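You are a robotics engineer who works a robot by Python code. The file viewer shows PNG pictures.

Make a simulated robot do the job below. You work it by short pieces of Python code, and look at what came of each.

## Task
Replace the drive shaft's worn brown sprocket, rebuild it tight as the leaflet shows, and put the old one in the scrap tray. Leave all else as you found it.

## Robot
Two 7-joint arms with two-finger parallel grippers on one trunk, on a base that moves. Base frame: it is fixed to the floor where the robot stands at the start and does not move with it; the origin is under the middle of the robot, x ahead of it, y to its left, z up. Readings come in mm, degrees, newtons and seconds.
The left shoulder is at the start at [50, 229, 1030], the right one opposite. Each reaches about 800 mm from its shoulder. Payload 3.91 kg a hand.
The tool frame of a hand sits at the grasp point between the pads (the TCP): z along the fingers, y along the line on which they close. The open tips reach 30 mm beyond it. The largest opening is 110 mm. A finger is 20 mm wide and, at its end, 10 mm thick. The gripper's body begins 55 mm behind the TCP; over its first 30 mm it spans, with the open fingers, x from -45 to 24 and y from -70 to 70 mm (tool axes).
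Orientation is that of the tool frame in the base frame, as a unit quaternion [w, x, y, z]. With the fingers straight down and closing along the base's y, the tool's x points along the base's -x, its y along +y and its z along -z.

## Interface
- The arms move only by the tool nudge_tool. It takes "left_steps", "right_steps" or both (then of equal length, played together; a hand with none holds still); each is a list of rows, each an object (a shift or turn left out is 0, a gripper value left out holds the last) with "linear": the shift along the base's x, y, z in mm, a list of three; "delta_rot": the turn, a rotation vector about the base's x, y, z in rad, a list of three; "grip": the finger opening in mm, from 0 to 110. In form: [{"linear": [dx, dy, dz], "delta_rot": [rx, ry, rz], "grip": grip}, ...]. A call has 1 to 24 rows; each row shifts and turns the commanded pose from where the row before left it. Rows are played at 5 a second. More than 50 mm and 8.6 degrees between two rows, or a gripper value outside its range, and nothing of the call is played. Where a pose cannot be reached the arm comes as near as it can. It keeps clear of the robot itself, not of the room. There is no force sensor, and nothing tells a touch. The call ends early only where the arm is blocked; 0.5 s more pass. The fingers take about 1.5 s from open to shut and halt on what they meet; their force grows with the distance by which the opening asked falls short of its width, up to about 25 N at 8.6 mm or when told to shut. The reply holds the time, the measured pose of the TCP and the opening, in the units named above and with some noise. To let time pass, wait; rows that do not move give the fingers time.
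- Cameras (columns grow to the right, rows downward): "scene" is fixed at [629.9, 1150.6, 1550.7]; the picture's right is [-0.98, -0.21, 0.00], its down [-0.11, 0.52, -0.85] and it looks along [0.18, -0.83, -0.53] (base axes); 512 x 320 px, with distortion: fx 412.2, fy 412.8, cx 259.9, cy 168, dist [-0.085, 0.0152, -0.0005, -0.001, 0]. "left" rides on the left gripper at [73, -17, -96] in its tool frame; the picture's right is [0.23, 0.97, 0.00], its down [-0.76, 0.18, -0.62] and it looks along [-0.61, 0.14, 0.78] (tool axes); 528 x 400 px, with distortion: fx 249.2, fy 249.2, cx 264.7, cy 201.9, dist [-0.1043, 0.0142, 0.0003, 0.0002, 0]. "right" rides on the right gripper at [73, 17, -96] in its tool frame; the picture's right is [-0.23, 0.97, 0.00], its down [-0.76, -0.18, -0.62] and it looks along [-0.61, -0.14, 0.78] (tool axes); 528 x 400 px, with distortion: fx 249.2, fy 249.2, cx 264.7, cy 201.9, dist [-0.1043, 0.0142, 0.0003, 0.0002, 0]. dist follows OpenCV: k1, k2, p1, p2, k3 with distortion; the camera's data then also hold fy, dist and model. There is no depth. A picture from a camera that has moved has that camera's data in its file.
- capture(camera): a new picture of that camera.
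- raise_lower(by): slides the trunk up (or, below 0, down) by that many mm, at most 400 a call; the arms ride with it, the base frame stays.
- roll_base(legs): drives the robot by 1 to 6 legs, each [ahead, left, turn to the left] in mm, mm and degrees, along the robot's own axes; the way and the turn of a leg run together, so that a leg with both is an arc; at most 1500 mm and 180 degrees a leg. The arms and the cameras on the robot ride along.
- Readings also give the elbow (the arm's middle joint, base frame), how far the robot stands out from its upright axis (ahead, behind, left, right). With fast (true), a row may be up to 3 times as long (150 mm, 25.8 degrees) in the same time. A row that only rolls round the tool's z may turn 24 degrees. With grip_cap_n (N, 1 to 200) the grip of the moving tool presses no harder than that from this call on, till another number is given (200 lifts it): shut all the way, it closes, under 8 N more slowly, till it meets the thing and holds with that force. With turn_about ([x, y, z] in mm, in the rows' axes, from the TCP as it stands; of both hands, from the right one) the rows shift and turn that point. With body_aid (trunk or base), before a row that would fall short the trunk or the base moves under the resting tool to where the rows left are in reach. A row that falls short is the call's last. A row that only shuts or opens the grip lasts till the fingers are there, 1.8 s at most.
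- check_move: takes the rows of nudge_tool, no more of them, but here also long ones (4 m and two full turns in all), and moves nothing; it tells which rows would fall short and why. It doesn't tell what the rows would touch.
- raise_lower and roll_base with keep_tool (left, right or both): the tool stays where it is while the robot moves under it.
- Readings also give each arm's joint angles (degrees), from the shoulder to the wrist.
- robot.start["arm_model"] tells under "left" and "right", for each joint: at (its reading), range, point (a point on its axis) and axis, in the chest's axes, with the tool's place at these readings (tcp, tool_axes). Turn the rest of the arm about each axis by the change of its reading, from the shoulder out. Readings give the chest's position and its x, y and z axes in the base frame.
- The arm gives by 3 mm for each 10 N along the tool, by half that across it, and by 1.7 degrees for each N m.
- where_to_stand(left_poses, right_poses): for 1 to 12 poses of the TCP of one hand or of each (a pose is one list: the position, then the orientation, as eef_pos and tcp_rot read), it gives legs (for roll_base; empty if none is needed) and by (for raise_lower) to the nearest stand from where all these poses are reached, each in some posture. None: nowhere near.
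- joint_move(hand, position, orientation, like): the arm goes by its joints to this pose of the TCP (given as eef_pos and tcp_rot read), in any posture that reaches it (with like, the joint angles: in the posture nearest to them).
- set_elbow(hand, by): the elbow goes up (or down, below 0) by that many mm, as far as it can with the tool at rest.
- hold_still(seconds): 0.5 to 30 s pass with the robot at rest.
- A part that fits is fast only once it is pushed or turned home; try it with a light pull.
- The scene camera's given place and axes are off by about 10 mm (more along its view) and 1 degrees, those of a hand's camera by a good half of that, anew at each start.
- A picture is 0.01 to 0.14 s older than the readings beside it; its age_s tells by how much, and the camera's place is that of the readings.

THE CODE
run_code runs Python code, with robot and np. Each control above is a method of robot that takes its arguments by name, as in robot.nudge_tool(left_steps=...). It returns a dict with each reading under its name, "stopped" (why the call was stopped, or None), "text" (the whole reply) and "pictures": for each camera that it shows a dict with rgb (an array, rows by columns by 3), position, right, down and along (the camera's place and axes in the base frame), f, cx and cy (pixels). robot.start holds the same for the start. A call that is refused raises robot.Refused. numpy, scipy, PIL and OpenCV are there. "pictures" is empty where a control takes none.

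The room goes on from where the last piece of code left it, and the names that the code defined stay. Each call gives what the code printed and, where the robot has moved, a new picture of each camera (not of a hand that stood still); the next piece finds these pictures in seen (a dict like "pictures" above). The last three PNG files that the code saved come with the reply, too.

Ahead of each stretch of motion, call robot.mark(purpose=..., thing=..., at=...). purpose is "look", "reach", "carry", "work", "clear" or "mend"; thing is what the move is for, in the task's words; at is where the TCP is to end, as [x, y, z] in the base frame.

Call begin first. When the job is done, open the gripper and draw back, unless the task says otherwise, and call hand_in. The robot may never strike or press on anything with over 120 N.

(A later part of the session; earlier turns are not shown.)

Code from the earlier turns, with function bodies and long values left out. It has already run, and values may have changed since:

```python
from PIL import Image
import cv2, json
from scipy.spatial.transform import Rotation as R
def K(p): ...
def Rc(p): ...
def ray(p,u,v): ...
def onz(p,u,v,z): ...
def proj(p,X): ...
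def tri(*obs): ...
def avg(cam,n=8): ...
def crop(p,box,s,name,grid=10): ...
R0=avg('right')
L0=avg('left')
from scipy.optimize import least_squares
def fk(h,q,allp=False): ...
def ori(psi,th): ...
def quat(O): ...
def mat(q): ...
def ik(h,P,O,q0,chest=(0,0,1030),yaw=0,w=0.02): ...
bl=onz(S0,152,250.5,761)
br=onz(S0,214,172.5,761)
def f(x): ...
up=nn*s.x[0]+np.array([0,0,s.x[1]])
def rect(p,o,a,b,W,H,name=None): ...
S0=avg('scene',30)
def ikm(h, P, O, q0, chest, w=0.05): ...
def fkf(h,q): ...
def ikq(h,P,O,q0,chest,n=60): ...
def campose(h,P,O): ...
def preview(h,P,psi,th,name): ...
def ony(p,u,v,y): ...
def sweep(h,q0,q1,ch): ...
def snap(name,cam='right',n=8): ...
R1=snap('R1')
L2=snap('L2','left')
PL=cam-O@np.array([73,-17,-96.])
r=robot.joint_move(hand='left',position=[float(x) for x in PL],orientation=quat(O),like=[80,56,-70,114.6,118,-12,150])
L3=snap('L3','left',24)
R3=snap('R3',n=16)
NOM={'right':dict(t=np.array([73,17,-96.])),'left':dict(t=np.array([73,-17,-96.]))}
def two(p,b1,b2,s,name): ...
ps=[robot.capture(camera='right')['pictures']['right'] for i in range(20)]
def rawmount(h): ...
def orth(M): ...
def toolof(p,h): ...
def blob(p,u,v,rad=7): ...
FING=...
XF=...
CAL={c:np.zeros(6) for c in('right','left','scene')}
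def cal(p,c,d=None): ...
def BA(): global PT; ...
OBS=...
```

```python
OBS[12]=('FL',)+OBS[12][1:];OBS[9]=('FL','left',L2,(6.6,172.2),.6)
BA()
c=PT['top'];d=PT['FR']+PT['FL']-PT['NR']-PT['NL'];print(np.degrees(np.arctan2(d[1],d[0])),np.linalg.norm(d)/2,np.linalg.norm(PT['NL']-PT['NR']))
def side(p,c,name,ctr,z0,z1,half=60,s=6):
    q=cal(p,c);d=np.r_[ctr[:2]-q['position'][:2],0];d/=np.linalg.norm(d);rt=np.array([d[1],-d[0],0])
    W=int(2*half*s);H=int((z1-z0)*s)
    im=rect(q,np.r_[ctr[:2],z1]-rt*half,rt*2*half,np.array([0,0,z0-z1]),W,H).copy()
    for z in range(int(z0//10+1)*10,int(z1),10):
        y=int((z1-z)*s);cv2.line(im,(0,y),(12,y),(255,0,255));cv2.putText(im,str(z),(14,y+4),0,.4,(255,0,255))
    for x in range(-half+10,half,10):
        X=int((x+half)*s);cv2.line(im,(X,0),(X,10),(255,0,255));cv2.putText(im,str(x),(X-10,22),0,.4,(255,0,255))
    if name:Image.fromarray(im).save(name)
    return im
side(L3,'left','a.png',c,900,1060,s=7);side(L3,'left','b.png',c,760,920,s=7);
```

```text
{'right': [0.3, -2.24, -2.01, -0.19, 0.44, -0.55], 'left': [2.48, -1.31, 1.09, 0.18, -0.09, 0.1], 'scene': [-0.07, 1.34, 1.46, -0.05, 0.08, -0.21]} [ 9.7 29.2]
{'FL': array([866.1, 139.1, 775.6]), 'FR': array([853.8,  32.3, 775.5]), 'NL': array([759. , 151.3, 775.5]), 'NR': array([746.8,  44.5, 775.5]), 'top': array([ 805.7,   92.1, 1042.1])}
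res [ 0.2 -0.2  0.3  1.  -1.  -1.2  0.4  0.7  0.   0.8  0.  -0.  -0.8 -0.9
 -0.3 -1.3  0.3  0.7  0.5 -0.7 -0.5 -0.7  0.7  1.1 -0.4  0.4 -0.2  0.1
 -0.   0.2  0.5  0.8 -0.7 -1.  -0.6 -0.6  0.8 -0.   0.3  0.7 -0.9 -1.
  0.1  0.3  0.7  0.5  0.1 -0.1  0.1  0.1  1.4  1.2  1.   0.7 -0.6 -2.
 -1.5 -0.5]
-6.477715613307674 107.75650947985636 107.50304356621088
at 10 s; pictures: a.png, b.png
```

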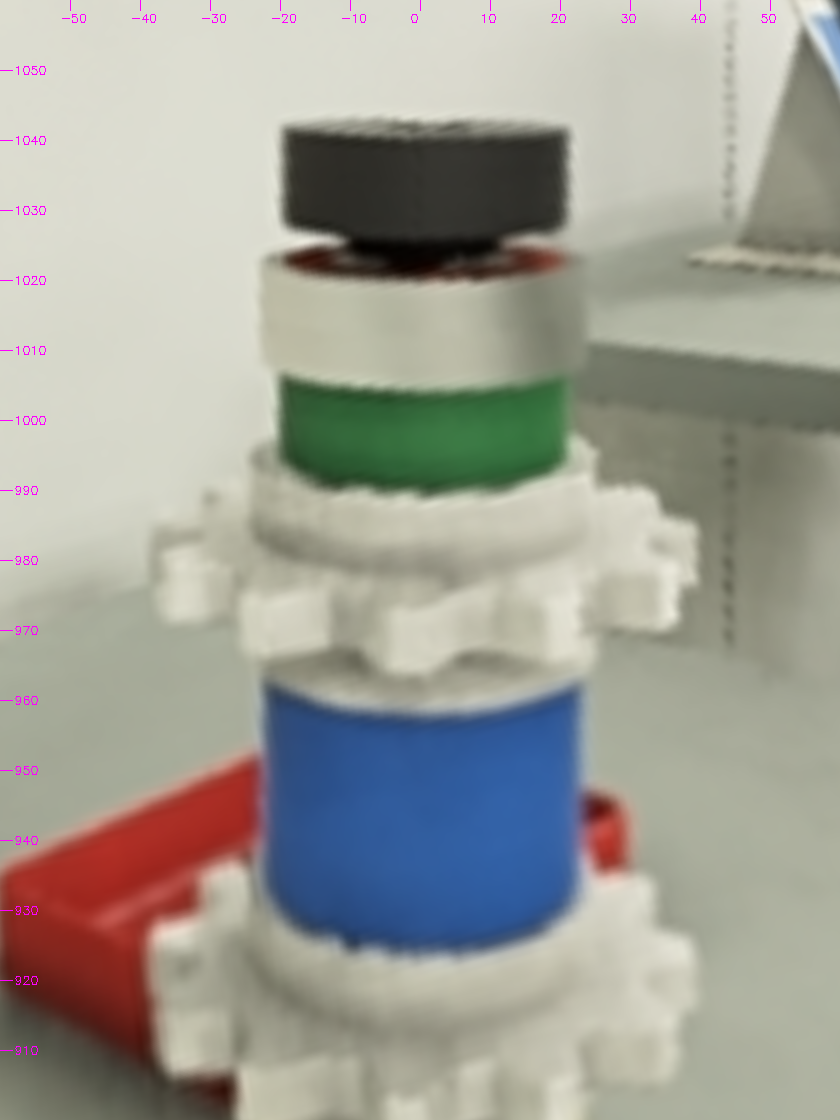

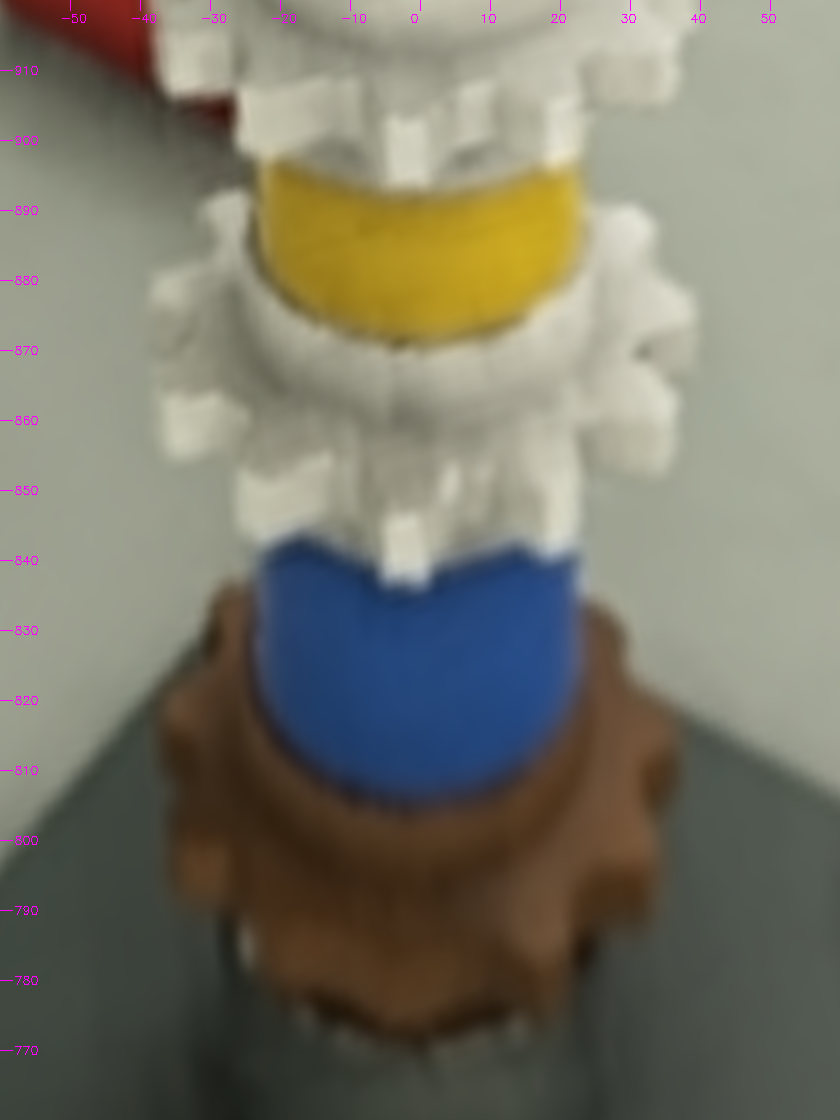

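```python
R3b=snap('R3b',n=40)
two(R3b,(255,25,305,80),(225,58,280,113),12,'a.png')
rect(cal(L3,'left'),bl+up,br-bl,-up,1200,840,'b.png');
crop(S0,(130,205,175,250),18,'c.png')
```

```text
at 10 s; pictures: a.png, b.png, c.png
```

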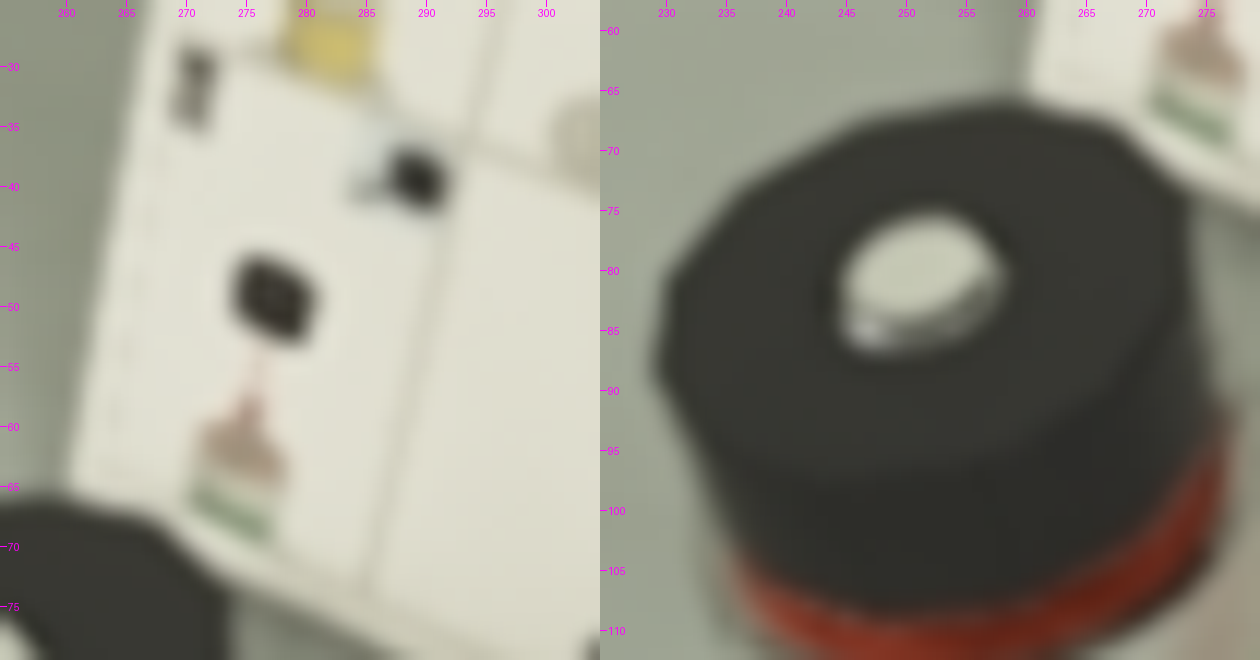

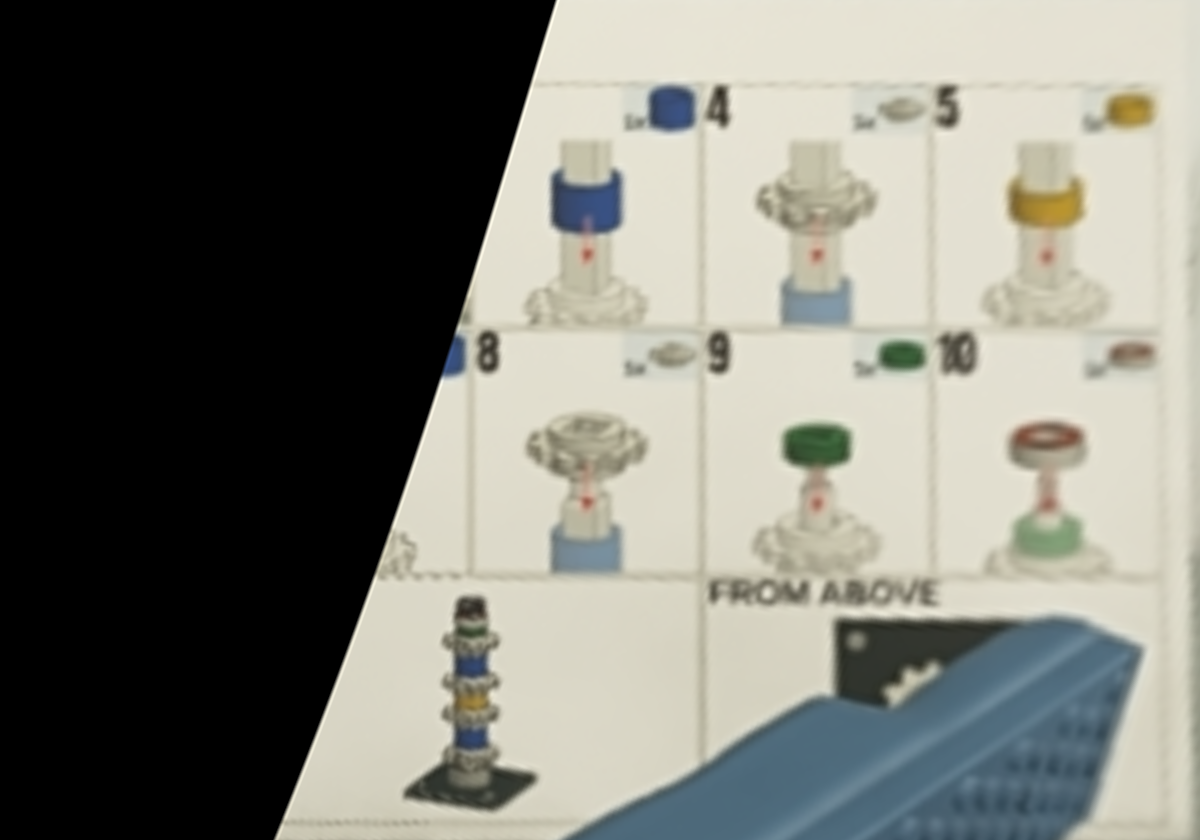

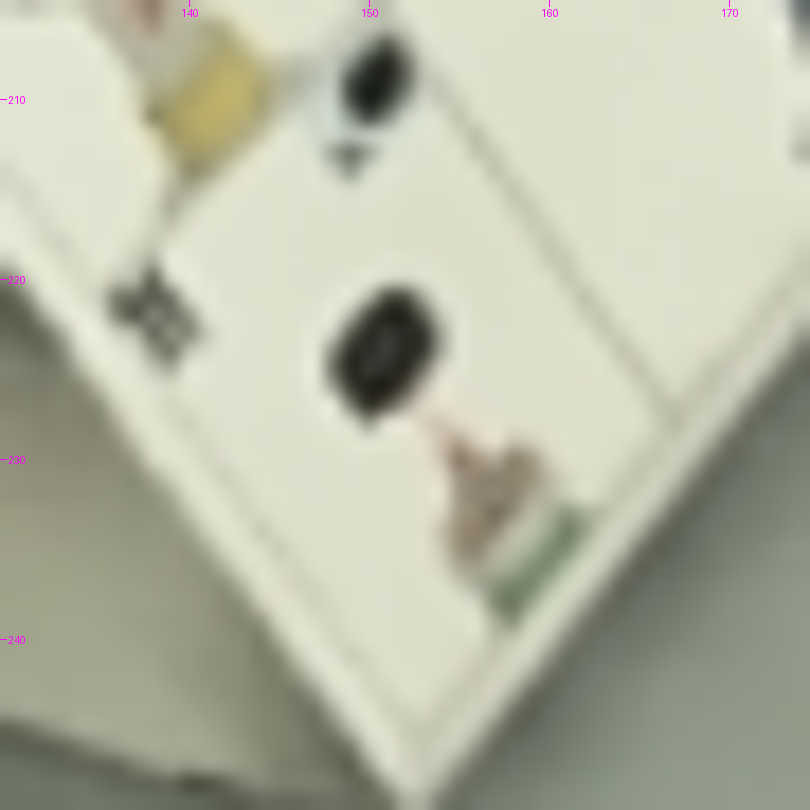

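```python
SH=np.array([806.2,91.9])
for cz in (1100,1150,1200,1250):
    ch=np.array([216.6,149,cz]);print(cz)
    for P in ([*SH,1055],[*SH,1090],[860,-45,790]):
        print('  top',P,*ikq('right',P,ori(38.5,90),[100,40,-70,60,-85,100,13],ch))
    for P,psi in [([792,81,1075],38.5),([792,81,940],38.5),([797,85,820],38.5),([797,85,820],68.5),([850,-50,790],38.5),([820,-305,790],8.5),([670,-80,790],38.5),([650,-185,790],38.5),([640,-345,790],20),([970,-195,810],20)]:
        print('  ',P,psi,*ikq('right',P,ori(psi,26),[80,50,-70,90,-70,40,-10],ch))
    print('  left',*ikq('left',PL,ori(-58,-2),r['left_joint angles'],ch))
```

```text
1100
  top [np.float64(806.2), np.float64(91.9), 1055] [ 110.2    2.7 -104.2   41.5  -66.9   96.6   -0.8] 0.0 18 [ 559.8  -75.1 1202.5]
  top [np.float64(806.2), np.float64(91.9), 1090] [ 113.1   -0.4 -105.3   34.7  -64.4  100.5   -4.2] 0.0 14 [ 553.7  -58.6 1216.6]
  top [860, -45, 790] [ 78.3   7.5 -88.6  22.  -94.3  79.2 -23.7] 0.0 20 [ 570.2 -100.8 1037.6]
   [792, 81, 1075] 38.5 [  91.5   43.5  -81.1  105.8 -119.4   42.3   36.9] 0.0 38 [ 504.9 -279.1 1109.1]
   [792, 81, 940] 38.5 [  63.2   41.5  -69.9  105.1 -139.3   38.    34.3] 0.0 25 [ 488.  -271.5  996. ]
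   [797, 85, 820] 38.5 [  36.1   29.9  -50.3   93.6 -144.4   32.8   11.1] 0.0 20 [ 439.7 -221.3  884.2]
   [797, 85, 820] 68.5 [ 54.   34.1 -67.7  75.3 -64.4  35.5 -63.2] 0.0 57 [ 487.1 -238.6  949.2]
   [850, -50, 790] 38.5 [ 52.3  44.  -71.7  74.6 -76.5  13.5 -40.2] 0.0 67 [ 457.3 -281.7  960.5]
   [820, -305, 790] 8.5 [ 42.4  63.8 -64.3  73.8 -99.8   3.5  -4.6] 0.0 64 [ 376.  -350.3  992.9]
   [670, -80, 790] 38.5 [   6.2   63.5  -36.4  113.5 -125.    12.8   -2. ] 0.0 31 [ 298.6 -352.   953.5]
   [650, -185, 790] 38.5 [  -7.4   78.7  -28.   106.3  -10.7   12.7 -109.3] 0.0 38 [ 275.1 -382.1 1028.1]
   [640, -345, 790] 20 [  57.    91.8 -103.3   93.1   46.8   24.9 -149.4] 0.0 23 [ 272.3 -390.5 1090.8]
   [970, -195, 810] 20 [ 62.3  25.5 -53.2  22.3 -59.9  28.2 -70.9] 0.0 20 [ 526.  -199.2  977.5]
  left [ 40.9  49.9 -50.5 110.4 121.1 -11.9 121.7] 0.0 34 [414.8 605.  948.4]
1150
  top [np.float64(806.2), np.float64(91.9), 1055] [ 105.     5.5 -102.2   47.6  -71.8   92.4    2.5] 0.0 23 [ 567.5  -90.  1226.4]
  top [np.float64(806.2), np.float64(91.9), 1090] [ 108.7    3.7 -103.6   43.7  -68.3   95.2    0.3] 0.0 20 [ 562.3  -80.5 1245.2]
  top [860, -45, 790] [ 73.5   3.3 -86.5  13.4 -96.5  74.2 -28.1] 7.6 11 [ 563.7  -46.7 1065.5]
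   [792, 81, 1075] 38.5 [  83.    43.8  -79.7  106.9 -127.8   40.1   38.7] 0.0 36 [ 502.7 -280.3 1124.5]
   [792, 81, 940] 38.5 [  50.1   37.9  -61.   101.9 -143.2   36.8   26.2] 0.0 21 [ 468.7 -256.7  993.7]
   [797, 85, 820] 38.5 [  29.7   25.2  -45.7   86.8 -142.3   28.1    0.1] 0.0 22 [ 420.7 -198.9  907.9]
   [797, 85, 820] 68.5 [ 49.   30.1 -65.4  67.7 -61.3  36.2 -73.3] 0.0 53 [ 481.3 -219.8  974.3]
   [850, -50, 790] 38.5 [ 43.6  37.7 -61.8  66.  -67.4  16.3 -59.4] 0.0 61 [ 449.9 -255.7  971. ]
   [820, -305, 790] 8.5 [  53.1   59.8  -88.    65.1 -106.5   -9.1   10.8] 0.0 57 [ 405.4 -337.9 1046.4]
   [670, -80, 790] 38.5 [   8.    59.8  -43.3  105.6 -117.2    6.7  -13.8] 0.0 38 [ 304.3 -341.   985.7]
   [650, -185, 790] 38.5 [  -8.5   67.7  -25.7   98.5  -28.1   16.7 -101. ] 0.0 45 [ 265.8 -363.5 1023. ]
   [640, -345, 790] 20 [   8.2   83.7  -57.3   85.3   46.4   27.6 -152.4] 0.0 20 [ 284.5 -386.3 1101.5]
   [970, -195, 810] 20 [ 63.4  15.8 -30.9   2.  -63.4  33.2 -94.2] 18.3 0 [ 527.6 -172.  1008.9]
  left [ 28.2  42.7 -40.4 106.  120.  -18.5 112. ] 0.0 38 [391.8 578.8 948.8]
1200
  top [np.float64(806.2), np.float64(91.9), 1055] [  99.2    7.  -100.1   50.9  -77.2   88.9    4.4] 0.0 26 [ 573.2  -98.2 1246.3]
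  top [np.float64(806.2), np.float64(91.9), 1090] [ 103.3    6.  -101.6   48.9  -73.4   91.2    3.2] 0.0 24 [ 569.5  -93.1 1267.7]
  top [860, -45, 790] [ 68.8   3.7 -86.3  14.  -97.7  69.2 -27.5] 21.6 12 [ 555.9  -48.2 1091.4]
   [792, 81, 1075] 38.5 [  72.1   43.   -75.   106.3 -135.2   38.7   37.5] 0.0 29 [ 496.5 -277.2 1131. ]
   [792, 81, 940] 38.5 [  38.6   32.8  -52.2   97.3 -144.6   34.5   15.4] 0.0 19 [ 444.  -234.5  997.1]
   [797, 85, 820] 38.5 [  27.4   22.   -45.8   78.1 -137.1   21.1   -9.4] 0.0 27 [ 413.6 -183.1  946.5]
   [797, 85, 820] 68.5 [ 44.9  24.8 -62.4  57.5 -57.8  38.4 -84.6] 0.0 48 [ 477.1 -194.1 1002.1]
   [850, -50, 790] 38.5 [ 37.6  29.6 -51.4  54.3 -60.5  21.3 -78.2] 0.0 52 [ 445.6 -219.5  987.8]
   [820, -305, 790] 8.5 [ 22.9  40.3 -23.8  53.3 -68.6  17.1 -69.9] 0.0 51 [ 377.4 -274.3  984.4]
   [670, -80, 790] 38.5 [ 28.   60.5 -74.6  96.3 -99.   -9.5 -25.8] 0.0 48 [ 350.8 -340.3 1052.9]
   [650, -185, 790] 38.5 [  -7.6   57.7  -24.6   89.3  -35.9   22.  -101.9] 0.0 55 [ 261.9 -337.7 1026.6]
   [640, -345, 790] 20 [ -16.    63.   -15.4   75.6   -6.6   25.4 -119.5] 0.0 50 [ 245.2 -353.9 1055. ]
   [970, -195, 810] 20 [  58.8   13.9  -24.2    2.   -62.1   32.  -102.1] 46.5 0 [ 517.7 -161.1 1036.1]
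  left [ 19.6  35.2 -33.1 100.  120.2 -25.5 101.8] 0.0 44 [369.6 547.8 961.2]
1250
  top [np.float64(806.2), np.float64(91.9), 1055] [ 93.1   7.5 -98.2  51.7 -82.7  85.9   5.3] 0.0 29 [ 576.2 -100.9 1264.1]
  top [np.float64(806.2), np.float64(91.9), 1090] [ 97.4   7.2 -99.5  51.4 -78.9  88.    4.8] 0.0 27 [ 574.4  -99.5 1286.8]
  top [860, -45, 790] [ 64.3   5.  -87.7  16.5 -98.   63.8 -25.8] 39.0 15 [ 546.6  -55.4 1117.6]
   [792, 81, 1075] 38.5 [  59.3   40.7  -67.4  104.3 -140.8   37.7   32.3] 0.0 23 [ 483.  -268.  1130.3]
   [792, 81, 940] 38.5 [  30.6   27.5  -46.1   91.1 -143.4   30.6    3.9] 0.0 21 [ 421.7 -210.6 1014.6]
   [797, 85, 820] 38.5 [  30.    21.   -53.9   67.2 -127.    10.6  -16.6] 0.0 37 [ 424.4 -176.  1000.2]
   [797, 85, 820] 68.5 [ 42.7  17.7 -58.8  43.  -53.8  42.6 -97.6] 0.0 41 [ 478.  -157.8 1036.1]
   [850, -50, 790] 38.5 [ 36.5  19.8 -41.6  36.7 -53.9  28.6 -98.4] 0.0 35 [ 455.  -172.6 1021. ]
   [820, -305, 790] 8.5 [ 27.   30.3 -13.5  35.2 -59.5  24.9 -95.7] 0.0 33 [ 406.5 -232.3 1018.2]
   [670, -80, 790] 38.5 [  35.8   54.8  -90.3   85.4 -105.9  -19.4  -15.3] 0.0 57 [ 380.6 -321.9 1091.8]
   [650, -185, 790] 38.5 [  -5.5   48.3  -23.2   78.1  -40.    28.1 -106.7] 0.0 61 [ 264.8 -306.4 1037.3]
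   [640, -345, 790] 20 [  -9.6   51.1  -12.1   63.4  -24.3   32.3 -114.2] 0.0 56 [ 252.8 -318.7 1051.7]
   [970, -195, 810] 20 [  54.3   12.1  -18.6    2.9  -60.4   31.1 -109.2] 77.7 1 [ 505.9 -150.5 1064.9]
  left [ 14.4  28.1 -27.7  92.5 121.  -32.5  91.7] 0.0 43 [352.6 516.  985.3]
at 10 s; pictures: none, as the robot has not moved
```

```python
def topv(p,c,ctr,z,half=30,s=12,name=None,psi=0,draw=None):
    # view from above: picture up = direction psi
    q=cal(p,c);u=np.array([np.cos(np.radians(psi)),np.sin(np.radians(psi)),0]);v=np.array([u[1],-u[0],0]);W=int(2*half*s)
    im=rect(q,np.r_[ctr[:2],z]+u*half-v*half,v*2*half,-u*2*half,W,W).copy()
    m=W//2;cv2.line(im,(m-8,m),(m+8,m),(255,0,255));cv2.line(im,(m,m-8),(m,m+8),(255,0,255))
    for rr in (draw or []): cv2.circle(im,(m,m),int(rr*s),(255,0,255),1)
    if name:Image.fromarray(im).save(name)
    return im
def radial(p,c,ctr,z,r0,r1,angs,sign=1,ch=None):
    q=cal(p,c);rs=np.arange(r0,r1,.1);out=[]
    g=p['rgb'].astype(np.float32).mean(2) if ch is None else ch(p['rgb'].astype(np.float32))
    for a in np.radians(angs):
        uv=proj(q,np.c_[ctr[0]+rs*np.cos(a),ctr[1]+rs*np.sin(a),np.full(len(rs),z)]).astype(np.float32)
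        val=cv2.remap(g,uv[None,:,0],uv[None,:,1],cv2.INTER_CUBIC)[0]
        from scipy.ndimage import gaussian_filter1d as gf
        d=gf(val,5,order=1,mode='nearest');d=abs(d) if sign==0 else d*sign
        i=np.argmax(d);out.append((rs[i],d[i]*10))
    return np.array(out)
topv(R3b,'right',SH,1042,name='a.png',draw=[20.5],s=14)
angs=np.arange(-40,135,2.);e=radial(R3b,'right',SH,1042,17,25,angs)
A=np.c_[np.ones(len(angs)),np.cos(np.radians(angs)),np.sin(np.radians(angs)),np.cos(np.radians(12*angs)),np.sin(np.radians(12*angs))]
k=np.linalg.lstsq(A,e[:,0],rcond=None)[0];print(np.round(k,2).tolist(),'vertex at',np.degrees(np.arctan2(k[4],k[3]))/12)
print(e[:,0])

from scipy.spatial.transform import Slerp
def plan(P0,O0,wps,acc=700.):
    # wps: dicts p, o (optional), v (speed on the way to it), r (corner radius), g (grip from this leg on)
    Ps=[np.array(P0,float)];Os=[O0];
    for w in wps: Ps.append(np.array(w['p'],float));Os.append(w.get('o',Os[-1]))
    n=len(wps);pts=[];par=[]
    L=[np.linalg.norm(Ps[i+1]-Ps[i]) for i in range(n)]
    rad=[0]+[min(wps[i].get('r',0),L[i]*.49 if i else L[i]*.95,L[i+1]*.49 if i+2<n else L[i+1]*.95) for i in range(n-1)]+[0]
    for i in range(n):
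        a=rad[i]/max(L[i],1e-9);b=1-rad[i+1]/max(L[i],1e-9)
        for t in np.linspace(a,b,60): pts.append(Ps[i]+(Ps[i+1]-Ps[i])*t);par.append(i+t)
        if i<n-1 and rad[i+1]>0:
            A=pts[-1];a2=rad[i+1]/L[i+1];C=Ps[i+1]+(Ps[i+2]-Ps[i+1])*a2
            for t in np.linspace(0,1,30)[1:-1]: pts.append((1-t)**2*A+2*t*(1-t)*Ps[i+1]+t*t*C);par.append(i+b+(1-b+a2)*t)
    pts=np.array(pts);par=np.clip(np.array(par),0,n);sl=Slerp(np.arange(n+1),R.from_matrix(np.array(Os)))
    rot=sl(par);dang=np.degrees((rot[1:]*rot[:-1].inv()).magnitude());dp=np.linalg.norm(np.diff(pts,axis=0),axis=1)
    vm=np.array([wps[min(int((par[j]+par[j+1])/2),n-1)].get('v',235) for j in range(len(dp))],float)
    ds=np.maximum(np.maximum(dp,dang*vm/40),1e-6);v=np.r_[0,np.minimum(vm[1:],vm[:-1]),0]
    for j in range(len(ds)): v[j+1]=min(v[j+1],np.sqrt(v[j]**2+2*acc*ds[j]))
    for j in range(len(ds))[::-1]: v[j]=min(v[j],np.sqrt(v[j+1]**2+2*acc*ds[j]))
    T=np.r_[0,np.cumsum(2*ds/np.maximum(v[1:]+v[:-1],1e-3))];N=max(1,int(np.ceil(T[-1]/.2)));ts=np.linspace(0,T[-1],N+1)
    PP=np.c_[[np.interp(ts,T,pts[:,k]) for k in range(3)]].T;pp=np.interp(ts,T,par);RR=sl(pp);rows=[]
    for j in range(N):
        row={'linear':(PP[j+1]-PP[j]).tolist(),'delta_rot':(RR[j+1]*RR[j].inv()).as_rotvec().tolist()}
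        gs=[w['g'] for i,w in enumerate(wps) if 'g' in w and i<pp[j+1]-1e-9]
        if gs: row['grip']=float(gs[-1])
        rows.append(row)
    return rows,Ps[-1],Os[-1]
CMD={}
def report(r):
    P=np.array(r['right_eef_pos']);e=np.degrees(R.from_matrix(mat(r['right_tcp_rot'])@CMD['O'].T).as_rotvec())
    print('t',r['t'],'stop',r['stopped'],'pos',P,'err',P-CMD['P'],'rot err',e,'gap',r['right_finger_gap'],'q',r['right_joint angles'],'chest z',r['chest position'][2])
def play(rows,check=True):
    global r
    for i in range(0,len(rows),24):
        part=rows[i:i+24]
        r=robot.nudge_tool(right_steps=part)
        for w in part:
            CMD['P']=CMD['P']+np.array(w.get('linear',[0,0,0]));CMD['O']=R.from_rotvec(w.get('delta_rot',[0,0,0])).as_matrix()@CMD['O']
        report(r)
        if r['stopped']: print(r['text']);raise RuntimeError('stopped')
    return r
def go(*wps,dry=False):
    rows,P,O=plan(CMD['P'],CMD['O'],list(wps))
    if dry: print(len(rows),robot.check_move(right_steps=rows[:24])['text']);return rows
    return play(rows)
def grip(g,n=1): return play([{'grip':float(g)}]*n)
def mark(p,t,at): robot.mark(purpose=p,thing=t,at=[round(float(x),1) for x in at])
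```

```text
[19.88, -1.18, -0.49, 0.09, -0.2] vertex at -5.480993461534553
[19.8 19.9 19.4 19.3 19.1 18.9 18.9 18.8 18.6 18.7 18.6 18.6 18.8 18.7
 18.7 19.  18.9 18.8 18.9 18.9 18.8 18.6 18.5 18.3 18.4 18.5 18.8 18.8
 18.9 19.3 18.9 18.7 18.7 18.7 18.7 18.6 18.7 18.7 18.7 18.7 18.3 18.3
 18.4 18.5 18.8 19.  19.2 19.3 18.9 18.9 19.2 18.6 18.7 19.1 18.4 18.7
 19.1 18.5 18.9 19.3 18.8 19.3 19.1 19.3 19.8 19.4 19.7 19.4 19.5 19.4
 19.4 19.4 19.5 19.5 19.7 19.7 20.  20.  20.4 20.4 20.4 20.2 20.2 20.1
 20.  20.  20.1 20.2]
at 10 s; pictures: a.png
```

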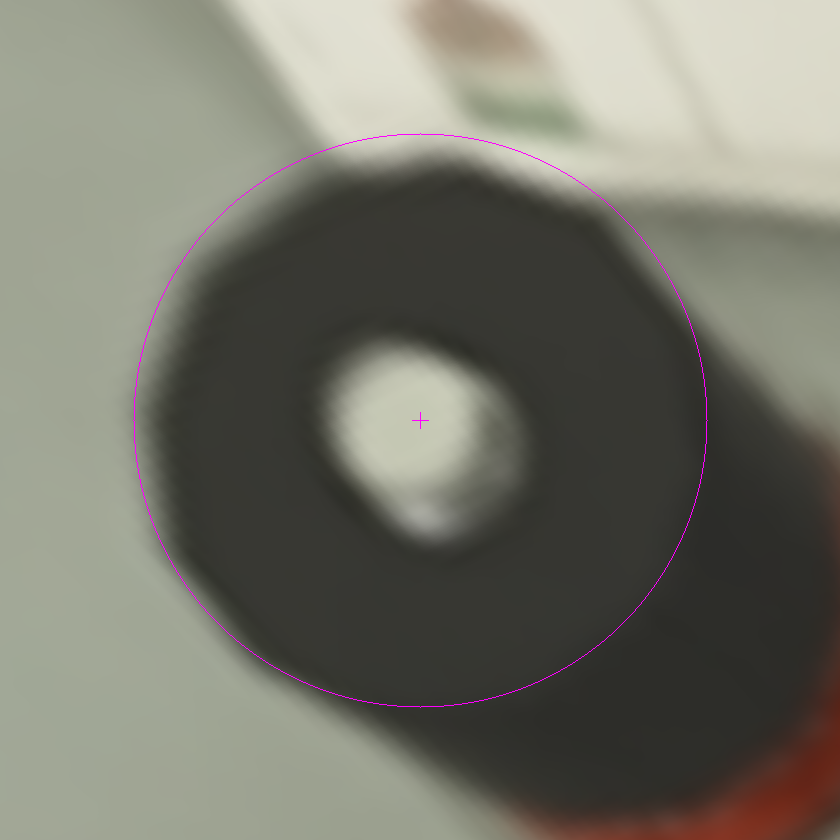

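```python
mark('reach','black nut on the drive shaft',[*SH,1057])
r=robot.raise_lower(by=147,keep_tool='left');print(r['text'])
ch=np.array(r['chest position'])
qR,*_=ikq('right',[*SH,1082],ori(-121.5,90),[112,2,-104,38,-65,99,156],ch,n=8);print(qR,_)
sweep('right',r['right_joint angles'],qR,ch)
```

```text
t: 12.4
left_eef_pos: [728.6, 235.0, 986.7]
left_tcp_rot: [0.349, 0.607, -0.338, 0.628]
left_finger_gap: 110.2
left_joint angles: [49.5, 53.5, -61.9, 110.2, 155.4, -7.9, 91.5]
left_elbow: [427.1, 613.7, 978.2]
right_eef_pos: [715.0, -5.0, 1221.7]
right_tcp_rot: [-0.202, 0.784, 0.326, 0.489]
right_finger_gap: 109.9
right_joint angles: [101.1, 57.1, -63.4, 108.3, -84.6, 59.0, 13.0]
right_elbow: [447.4, -332.0, 1142.4]
trunk travel left (down, up): [-320.0, 183.0]
robot x, y, heading: [215.2, 149.7, -0.2]
stands out: [584.0, 295.0, 539.0, 550.0]
chest position: [216.8, 148.2, 1099.2]
chest axes: [[1.0, 0.0, 0.0], [0.0, 1.0, 0.0], [0.0, 0.0, 1.0]]
[ 112.4    0.3 -104.5   36.3  -65.4   99.8  156.8] [np.float64(0.0), 15, array([ 555.5,  -63.1, 1212.5])]
0.0 [ 715.2   -6.6 1221.6] wrist [ 594.3 -126.8 1305.4] elbow [ 445.  -331.4 1143.3] z [ 0.6  0.6 -0.4]
0.12 [ 746.1    9.1 1193. ] wrist [ 640.2 -105.3 1301.7] elbow [ 473.7 -306.3 1152.6] z [ 0.6  0.6 -0.6]
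0.25 [ 770.    25.6 1163.2] wrist [ 681.7  -79.3 1294.7] elbow [ 498.6 -277.8 1162.4] z [ 0.5  0.6 -0.7]
0.38 [ 787.3   41.  1134.7] wrist [ 717.7  -50.8 1285.8] elbow [ 519.3 -246.2 1172.4] z [ 0.4  0.5 -0.8]
0.5 [ 798.9   54.3 1110.1] wrist [ 747.8  -21.2 1276.8] elbow [ 535.8 -212.2 1182.2] z [ 0.3  0.4 -0.9]
0.62 [ 805.9   65.2 1091.3] wrist [ 771.8    8.2 1269.3] elbow [ 547.6 -176.3 1191.5] z [ 0.2  0.3 -0.9]
0.75 [ 809.2   74.3 1079.9] wrist [ 789.7   36.9 1265.2] elbow [ 554.8 -139.1 1199.9] z [ 0.1  0.2 -1. ]
0.88 [ 809.3   82.7 1076.7] wrist [ 801.3   64.7 1265.7] elbow [ 557.4 -101.2 1207. ] z [ 0.   0.1 -1. ]
1.0 [ 806.2   91.9 1082. ] wrist [ 806.2   91.9 1272. ] elbow [ 555.5  -63.1 1212.5] z [ 0.  0. -1.]
at 12 s; pictures: scene, right, left
```

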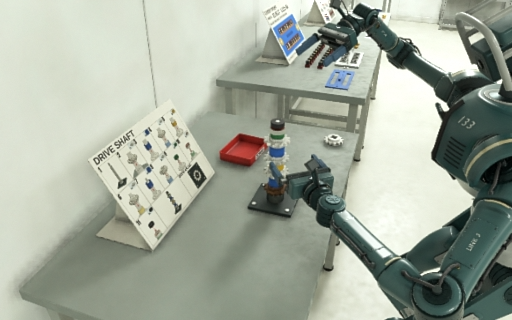

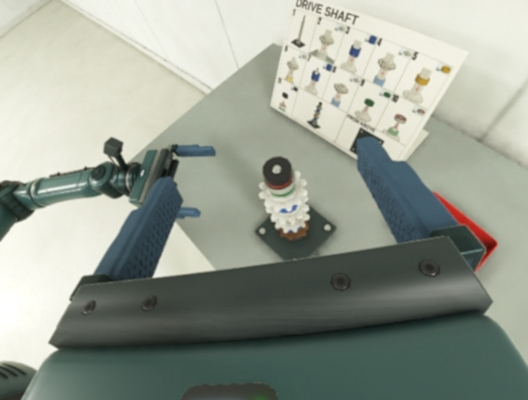

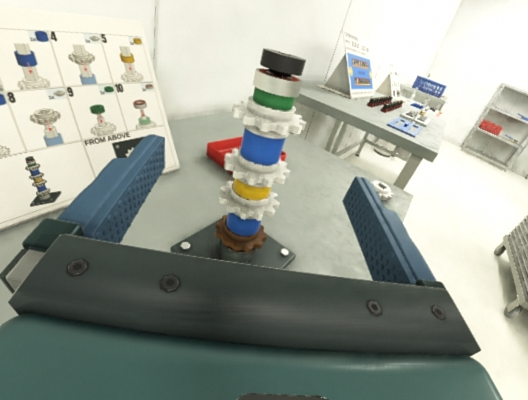

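```python
R4=snap('R4');L4=snap('L4','left',16)
CMD['P']=np.array([*SH,1090.]);CMD['O']=ori(-121.5,90)
r=robot.joint_move(hand='right',position=CMD['P'].tolist(),orientation=quat(CMD['O']),like=[113,0,-105,35,-64.4,100.5,156]);report(r)
R5=snap('R5',n=16);L5=snap('L5','left',16)
print(toolof(R5,'right')[0],proj(cal(R5,'right'),PT['top']))
u,v=proj(cal(R5,'right'),PT['top'])[0].astype(int)
crop(R5,(u-50,v-45,u+50,v+55),9,'a.png');topv(R5,'right',SH,1041,name='b.png',draw=[20.5],s=14);side(L5,'left','c.png',SH,990,1080,half=80,s=7);
```

```text
t 15.9 stop None pos [ 807.2   92.6 1090.8] err [1.  0.7 0.8] rot err [-0.1 -0.1 -0.1] gap 109.9 q [112.6, -0.5, -103.8, 34.2, -65.9, 101.0, 156.0] chest z 1100.4
[ 806.    92.1 1090.3] [[263.1 155.9]]
at 16 s; pictures: scene, right, a.png, b.png, c.png
```

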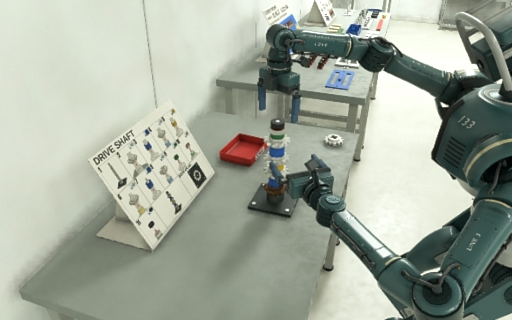

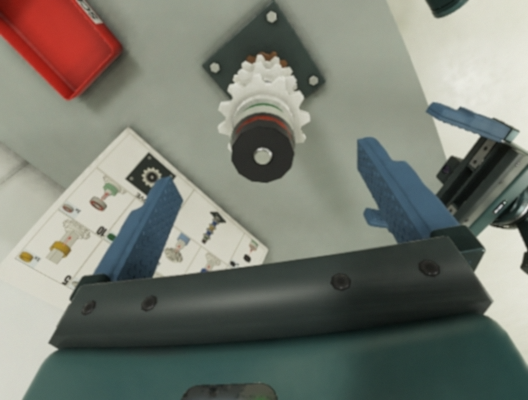

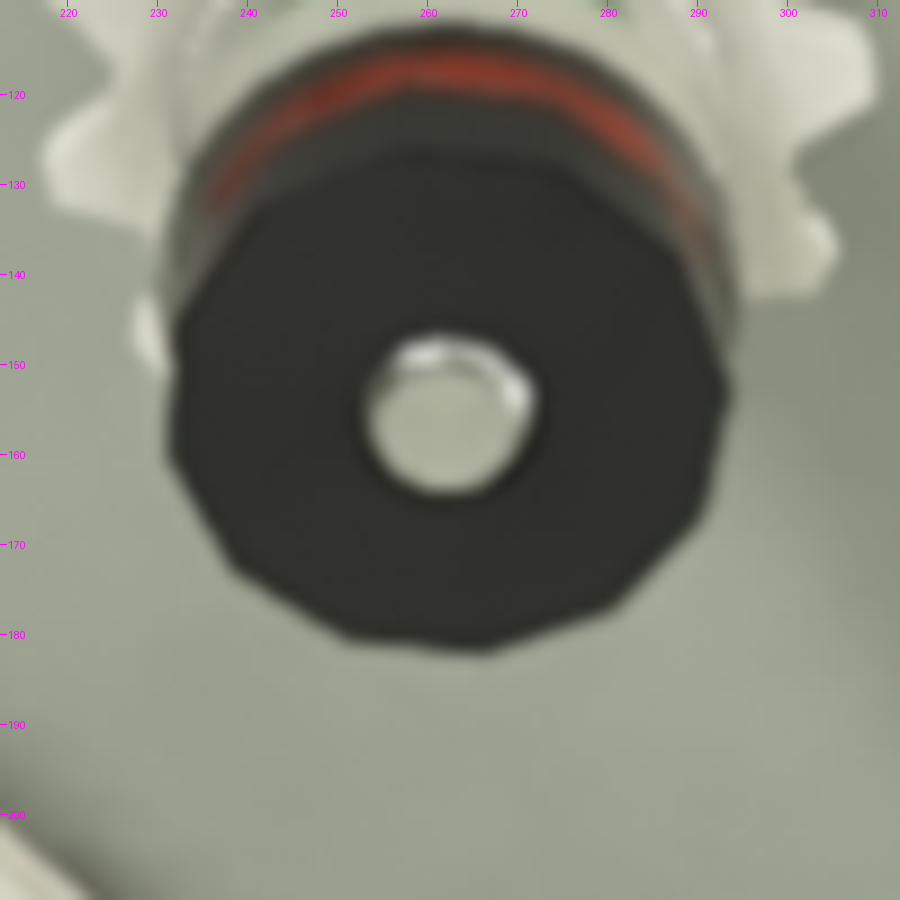

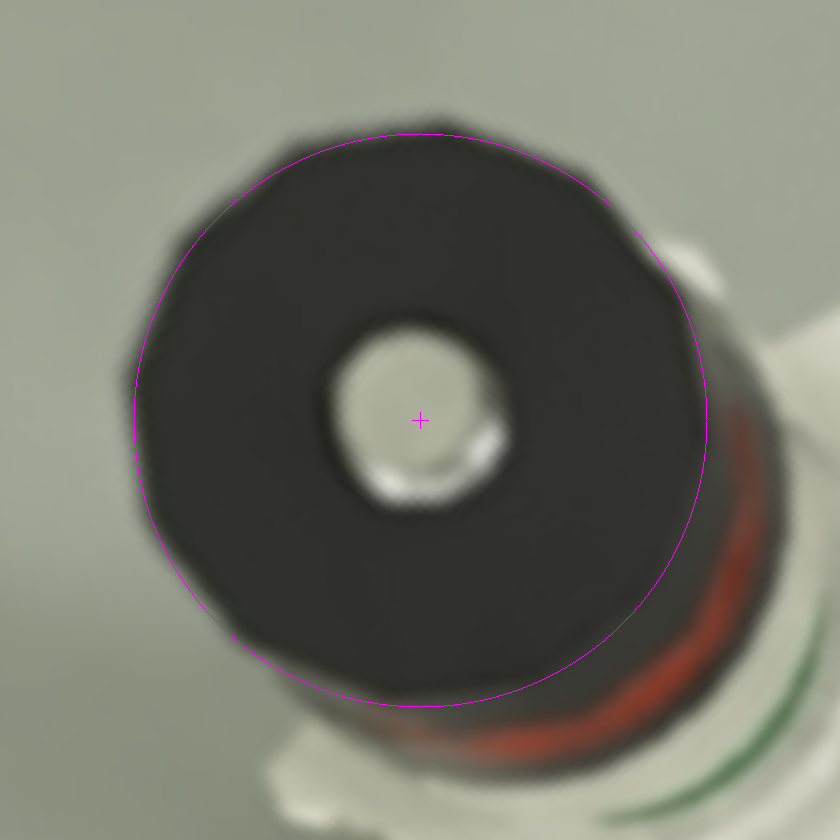

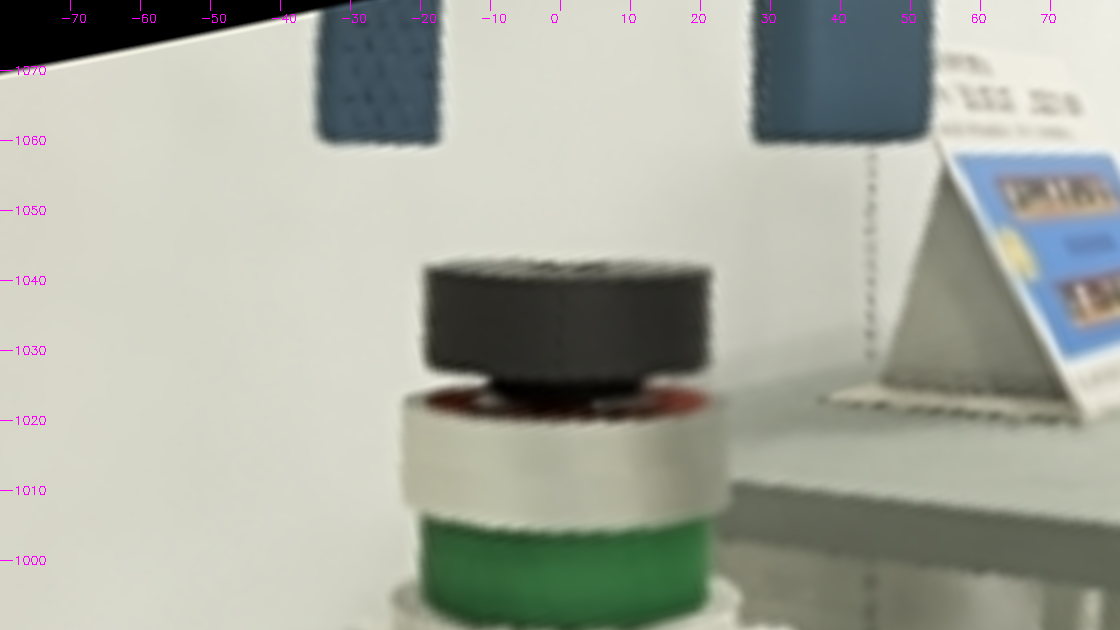

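```python
go(dict(p=[*SH,1056.5],v=45,g=52))
grip(0)
R6=snap('R6');L6=snap('L6','left',12)
def roll(deg,dz=0,g=None,step=24.):
    n=int(np.ceil(abs(deg)/step-1e-9));rows=[{'linear':[0,0,dz/n],'delta_rot':[0,0,float(np.radians(deg/n))]} for i in range(n)]
    if g is not None:
        for w in rows:w['grip']=float(g)
    return rows
mark('work','black nut: unscrew',[*SH,1057])
play(roll(30,0,step=10)+roll(90,0.6,step=18))
R7=snap('R7');L7=snap('L7','left',12)
Image.fromarray(np.hstack([side(L6,'left',None,SH,1000,1070,half=45,s=7),side(L7,'left',None,SH,1000,1070,half=45,s=7)])).save('a.png')
Image.fromarray(np.hstack([topv(R6,'right',SH,1041.5,s=10),topv(R7,'right',SH,1041.5,s=10)])).save('b.png')
```

```text
t 17.3 stop None pos [ 807.2   91.  1056.1] err [ 1.  -0.9 -0.4] rot err [-0.  -0.2 -0.1] gap 51.7 q [110.3, 2.4, -104.4, 41.1, -66.8, 96.7, 159.1] chest z 1100.4
t 18.0 stop None pos [ 807.5   90.8 1056. ] err [ 1.3 -1.1 -0.5] rot err [-0.  -0.2 -0.1] gap 38.6 q [110.3, 2.3, -104.4, 41.0, -66.8, 96.6, 159.1] chest z 1100.4
t 20.0 stop None pos [ 807.4   91.  1056.3] err [ 1.2 -0.9 -0.8] rot err [0.1 0.2 0.2] gap 38.1 q [107.5, 2.8, -96.4, 40.7, -74.2, 99.7, 39.5] chest z 1100.4
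at 20 s; pictures: scene, right, a.png, b.png
```

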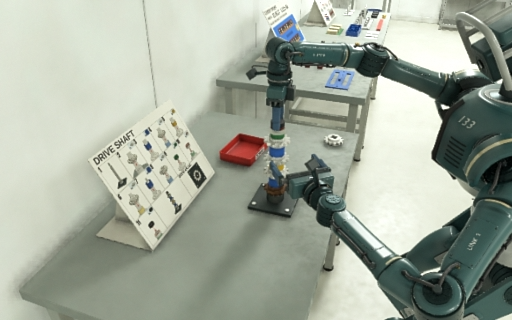

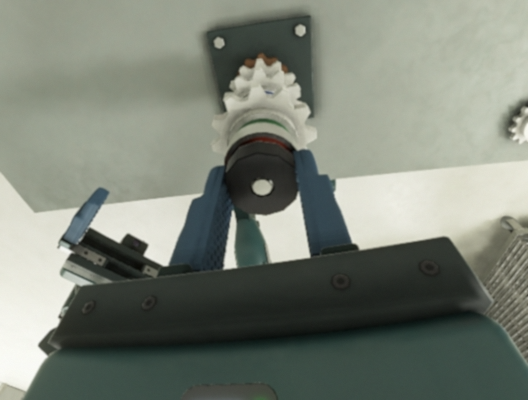

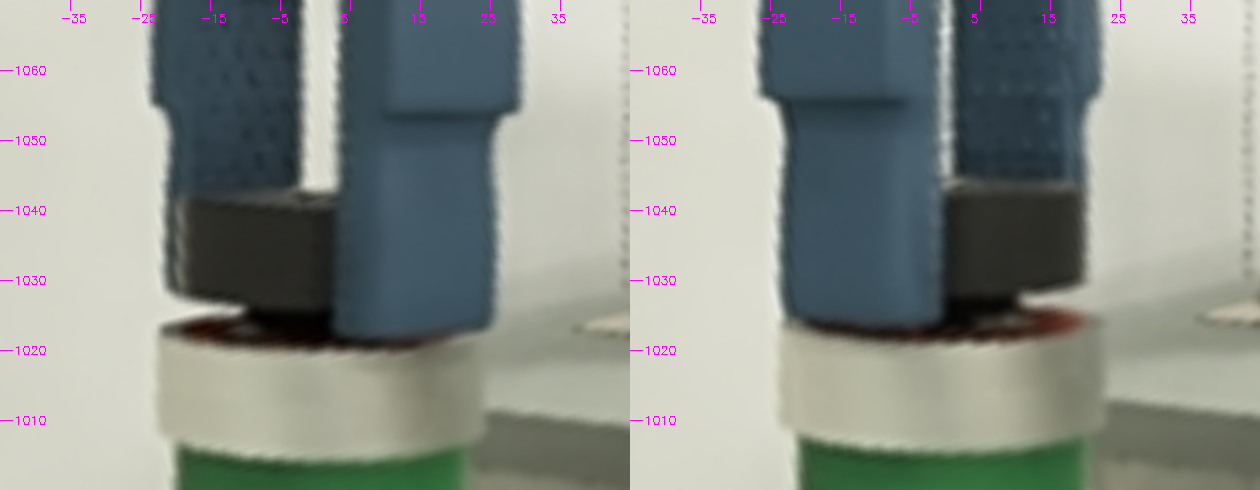

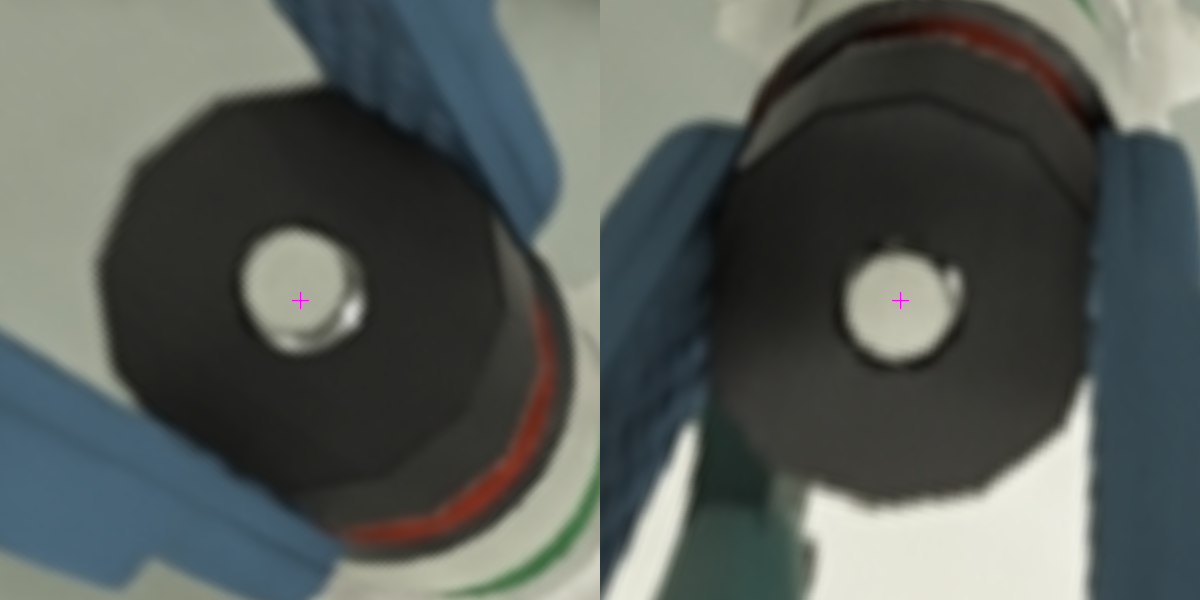

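```python
def gray(p): return p['rgb'].astype(np.float32).mean(2)
def shift(a,b,box):
    x0,y0,x1,y1=box;A=gray(a)[y0:y1,x0:x1];B=gray(b)[y0:y1,x0:x1];W=np.eye(2,3,dtype=np.float32)
    cc,W=cv2.findTransformECC(A,B,W,cv2.MOTION_TRANSLATION,(3,100,1e-6),None,3);return np.round(W[:,2],2).tolist(),round(cc,3)
for nm,p in(('L4',L4),('L5',L5),('L6',L6),('L7',L7)):
    print(nm,p['position'],shift(L3,p,(225,85,310,180)),shift(L3,p,(10,30,160,125)),shift(L3,p,(165,200,300,255)))
```

```text
L4 [ 690.   327.9 1057.3] ([0.33000001311302185, -0.28999999165534973], 0.979) ([-0.07000000029802322, 0.3199999928474426], 0.978) ([0.5799999833106995, -0.019999999552965164], 0.996)
L5 [ 689.9  328.1 1057.9] ([0.15000000596046448, 0.23000000417232513], 0.985) ([-0.05999999865889549, 0.5899999737739563], 0.995) ([0.4300000071525574, 0.2800000011920929], 0.986)
L6 [ 689.9  328.  1058. ] ([0.10999999940395355, 0.25999999046325684], 0.984) ([-0.03999999910593033, 0.6100000143051147], 0.995) ([0.41999998688697815, 0.27000001072883606], 0.986)
L7 [ 691.2  327.8 1058.8] ([-0.20999999344348907, 0.4699999988079071], 0.968) ([-0.11999999731779099, 0.9399999976158142], 0.993) ([0.33000001311302185, 0.44999998807907104], 0.986)
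at 20 s; pictures: none, as the robot has not moved
```

```python
from scipy.ndimage import gaussian_filter1d as gf
LREF=L3
def lfix(p):
    q=dict(LREF);q['rgb']=p['rgb']
    try:
        s1,c1=shift(LREF,p,(10,30,160,125));s2,c2=shift(LREF,p,(168,232,205,252))
        s=(np.array(s1)+np.array(s2))/2 if c2>.9 else np.array(s1)
    except cv2.error: s=np.zeros(2)
    q['cx']=LREF['cx']+s[0];q['cy']=LREF['cy']+s[1];return q
def lsnap(name,n=12):
    return lfix(snap(name,'left',n))
def vedges(q,x0,x1,z0,z1,thr=6):
    im=side(q,'left',None,SH,z0,z1,half=80,s=10).astype(float);g=im[:,int((80+x0)*10):int((80+x1)*10)].mean(1)
    d=np.linalg.norm(gf(g,4,axis=0,order=1),axis=1)*10;sg=np.sign(gf(g.mean(1),4,order=1))
    return [(round(z1-i/10,1),int(d[i]*sg[i])) for i in range(3,len(d)-3) if d[i]>thr and d[i]>=d[i-1] and d[i]>d[i+1]]
for nm,p in(('L3',L3),('L5',L5),('L7',L7)):
    print(nm,vedges(lfix(p),5,10,998,1052,25),vedges(lfix(p),14,18,998,1052,25))
```

```text
L3 [(1042.8, -105), (1040.4, -73), (1025.9, -37), (1023.3, 44), (1020.0, 143), (1004.3, -103)] [(1040.9, -93), (1026.6, 121), (1024.6, -105), (1020.9, 69), (1005.0, -55)]
L5 [(1043.0, -109), (1040.7, -68), (1026.1, -37), (1023.5, 50), (1020.2, 150), (1004.5, -103)] [(1042.3, -88), (1041.4, -89), (1026.8, 104), (1024.9, -83), (1020.9, 74), (1005.4, -68)]
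L7 [(1043.4, 27), (1041.3, -27), (1026.6, -30), (1023.8, 43), (1022.0, -26), (1020.0, 146), (1004.4, -93)] [(1043.3, 36), (1041.4, -38), (1027.2, 136), (1025.0, -122), (1020.9, 69), (1005.4, -63)]
at 20 s; pictures: none, as the robot has not moved
```

```python
play(roll(200,0))
R8=snap('R8');L8=lsnap('L8')
print(vedges(L8,5,10,998,1052,25),vedges(L8,-18,-14,998,1052,25),vedges(L8,14,18,998,1052,25))
print(vedges(lfix(L5),-18,-14,998,1052,25))
Image.fromarray(np.hstack([side(lfix(L5),'left',None,SH,1000,1070,half=45,s=7),side(L8,'left',None,SH,1000,1070,half=45,s=7)])).save('a.png')
topv(R8,'right',SH,1043,s=12,name='b.png');
```

```text
t 22.2 stop None pos [ 807.4   92.2 1058.3] err [1.2 0.3 1.2] rot err [-0.1 -0.2 -0.1] gap 38.1 q [104.7, 2.9, -88.3, 40.8, -82.4, 102.6, -159.4] chest z 1100.5
[(1022.2, -43), (1020.3, 134), (1004.6, -104)] [(1043.8, -116), (1028.8, 125), (1024.9, -160), (1021.5, 117), (1005.9, -116)] [(1044.2, -128), (1028.3, 147), (1025.2, -117), (1021.2, 70), (1005.4, -67)]
[(1042.3, -126), (1027.0, 173), (1024.8, -179), (1021.4, 115), (1005.9, -115)]
at 22 s; pictures: scene, right, a.png, b.png
```

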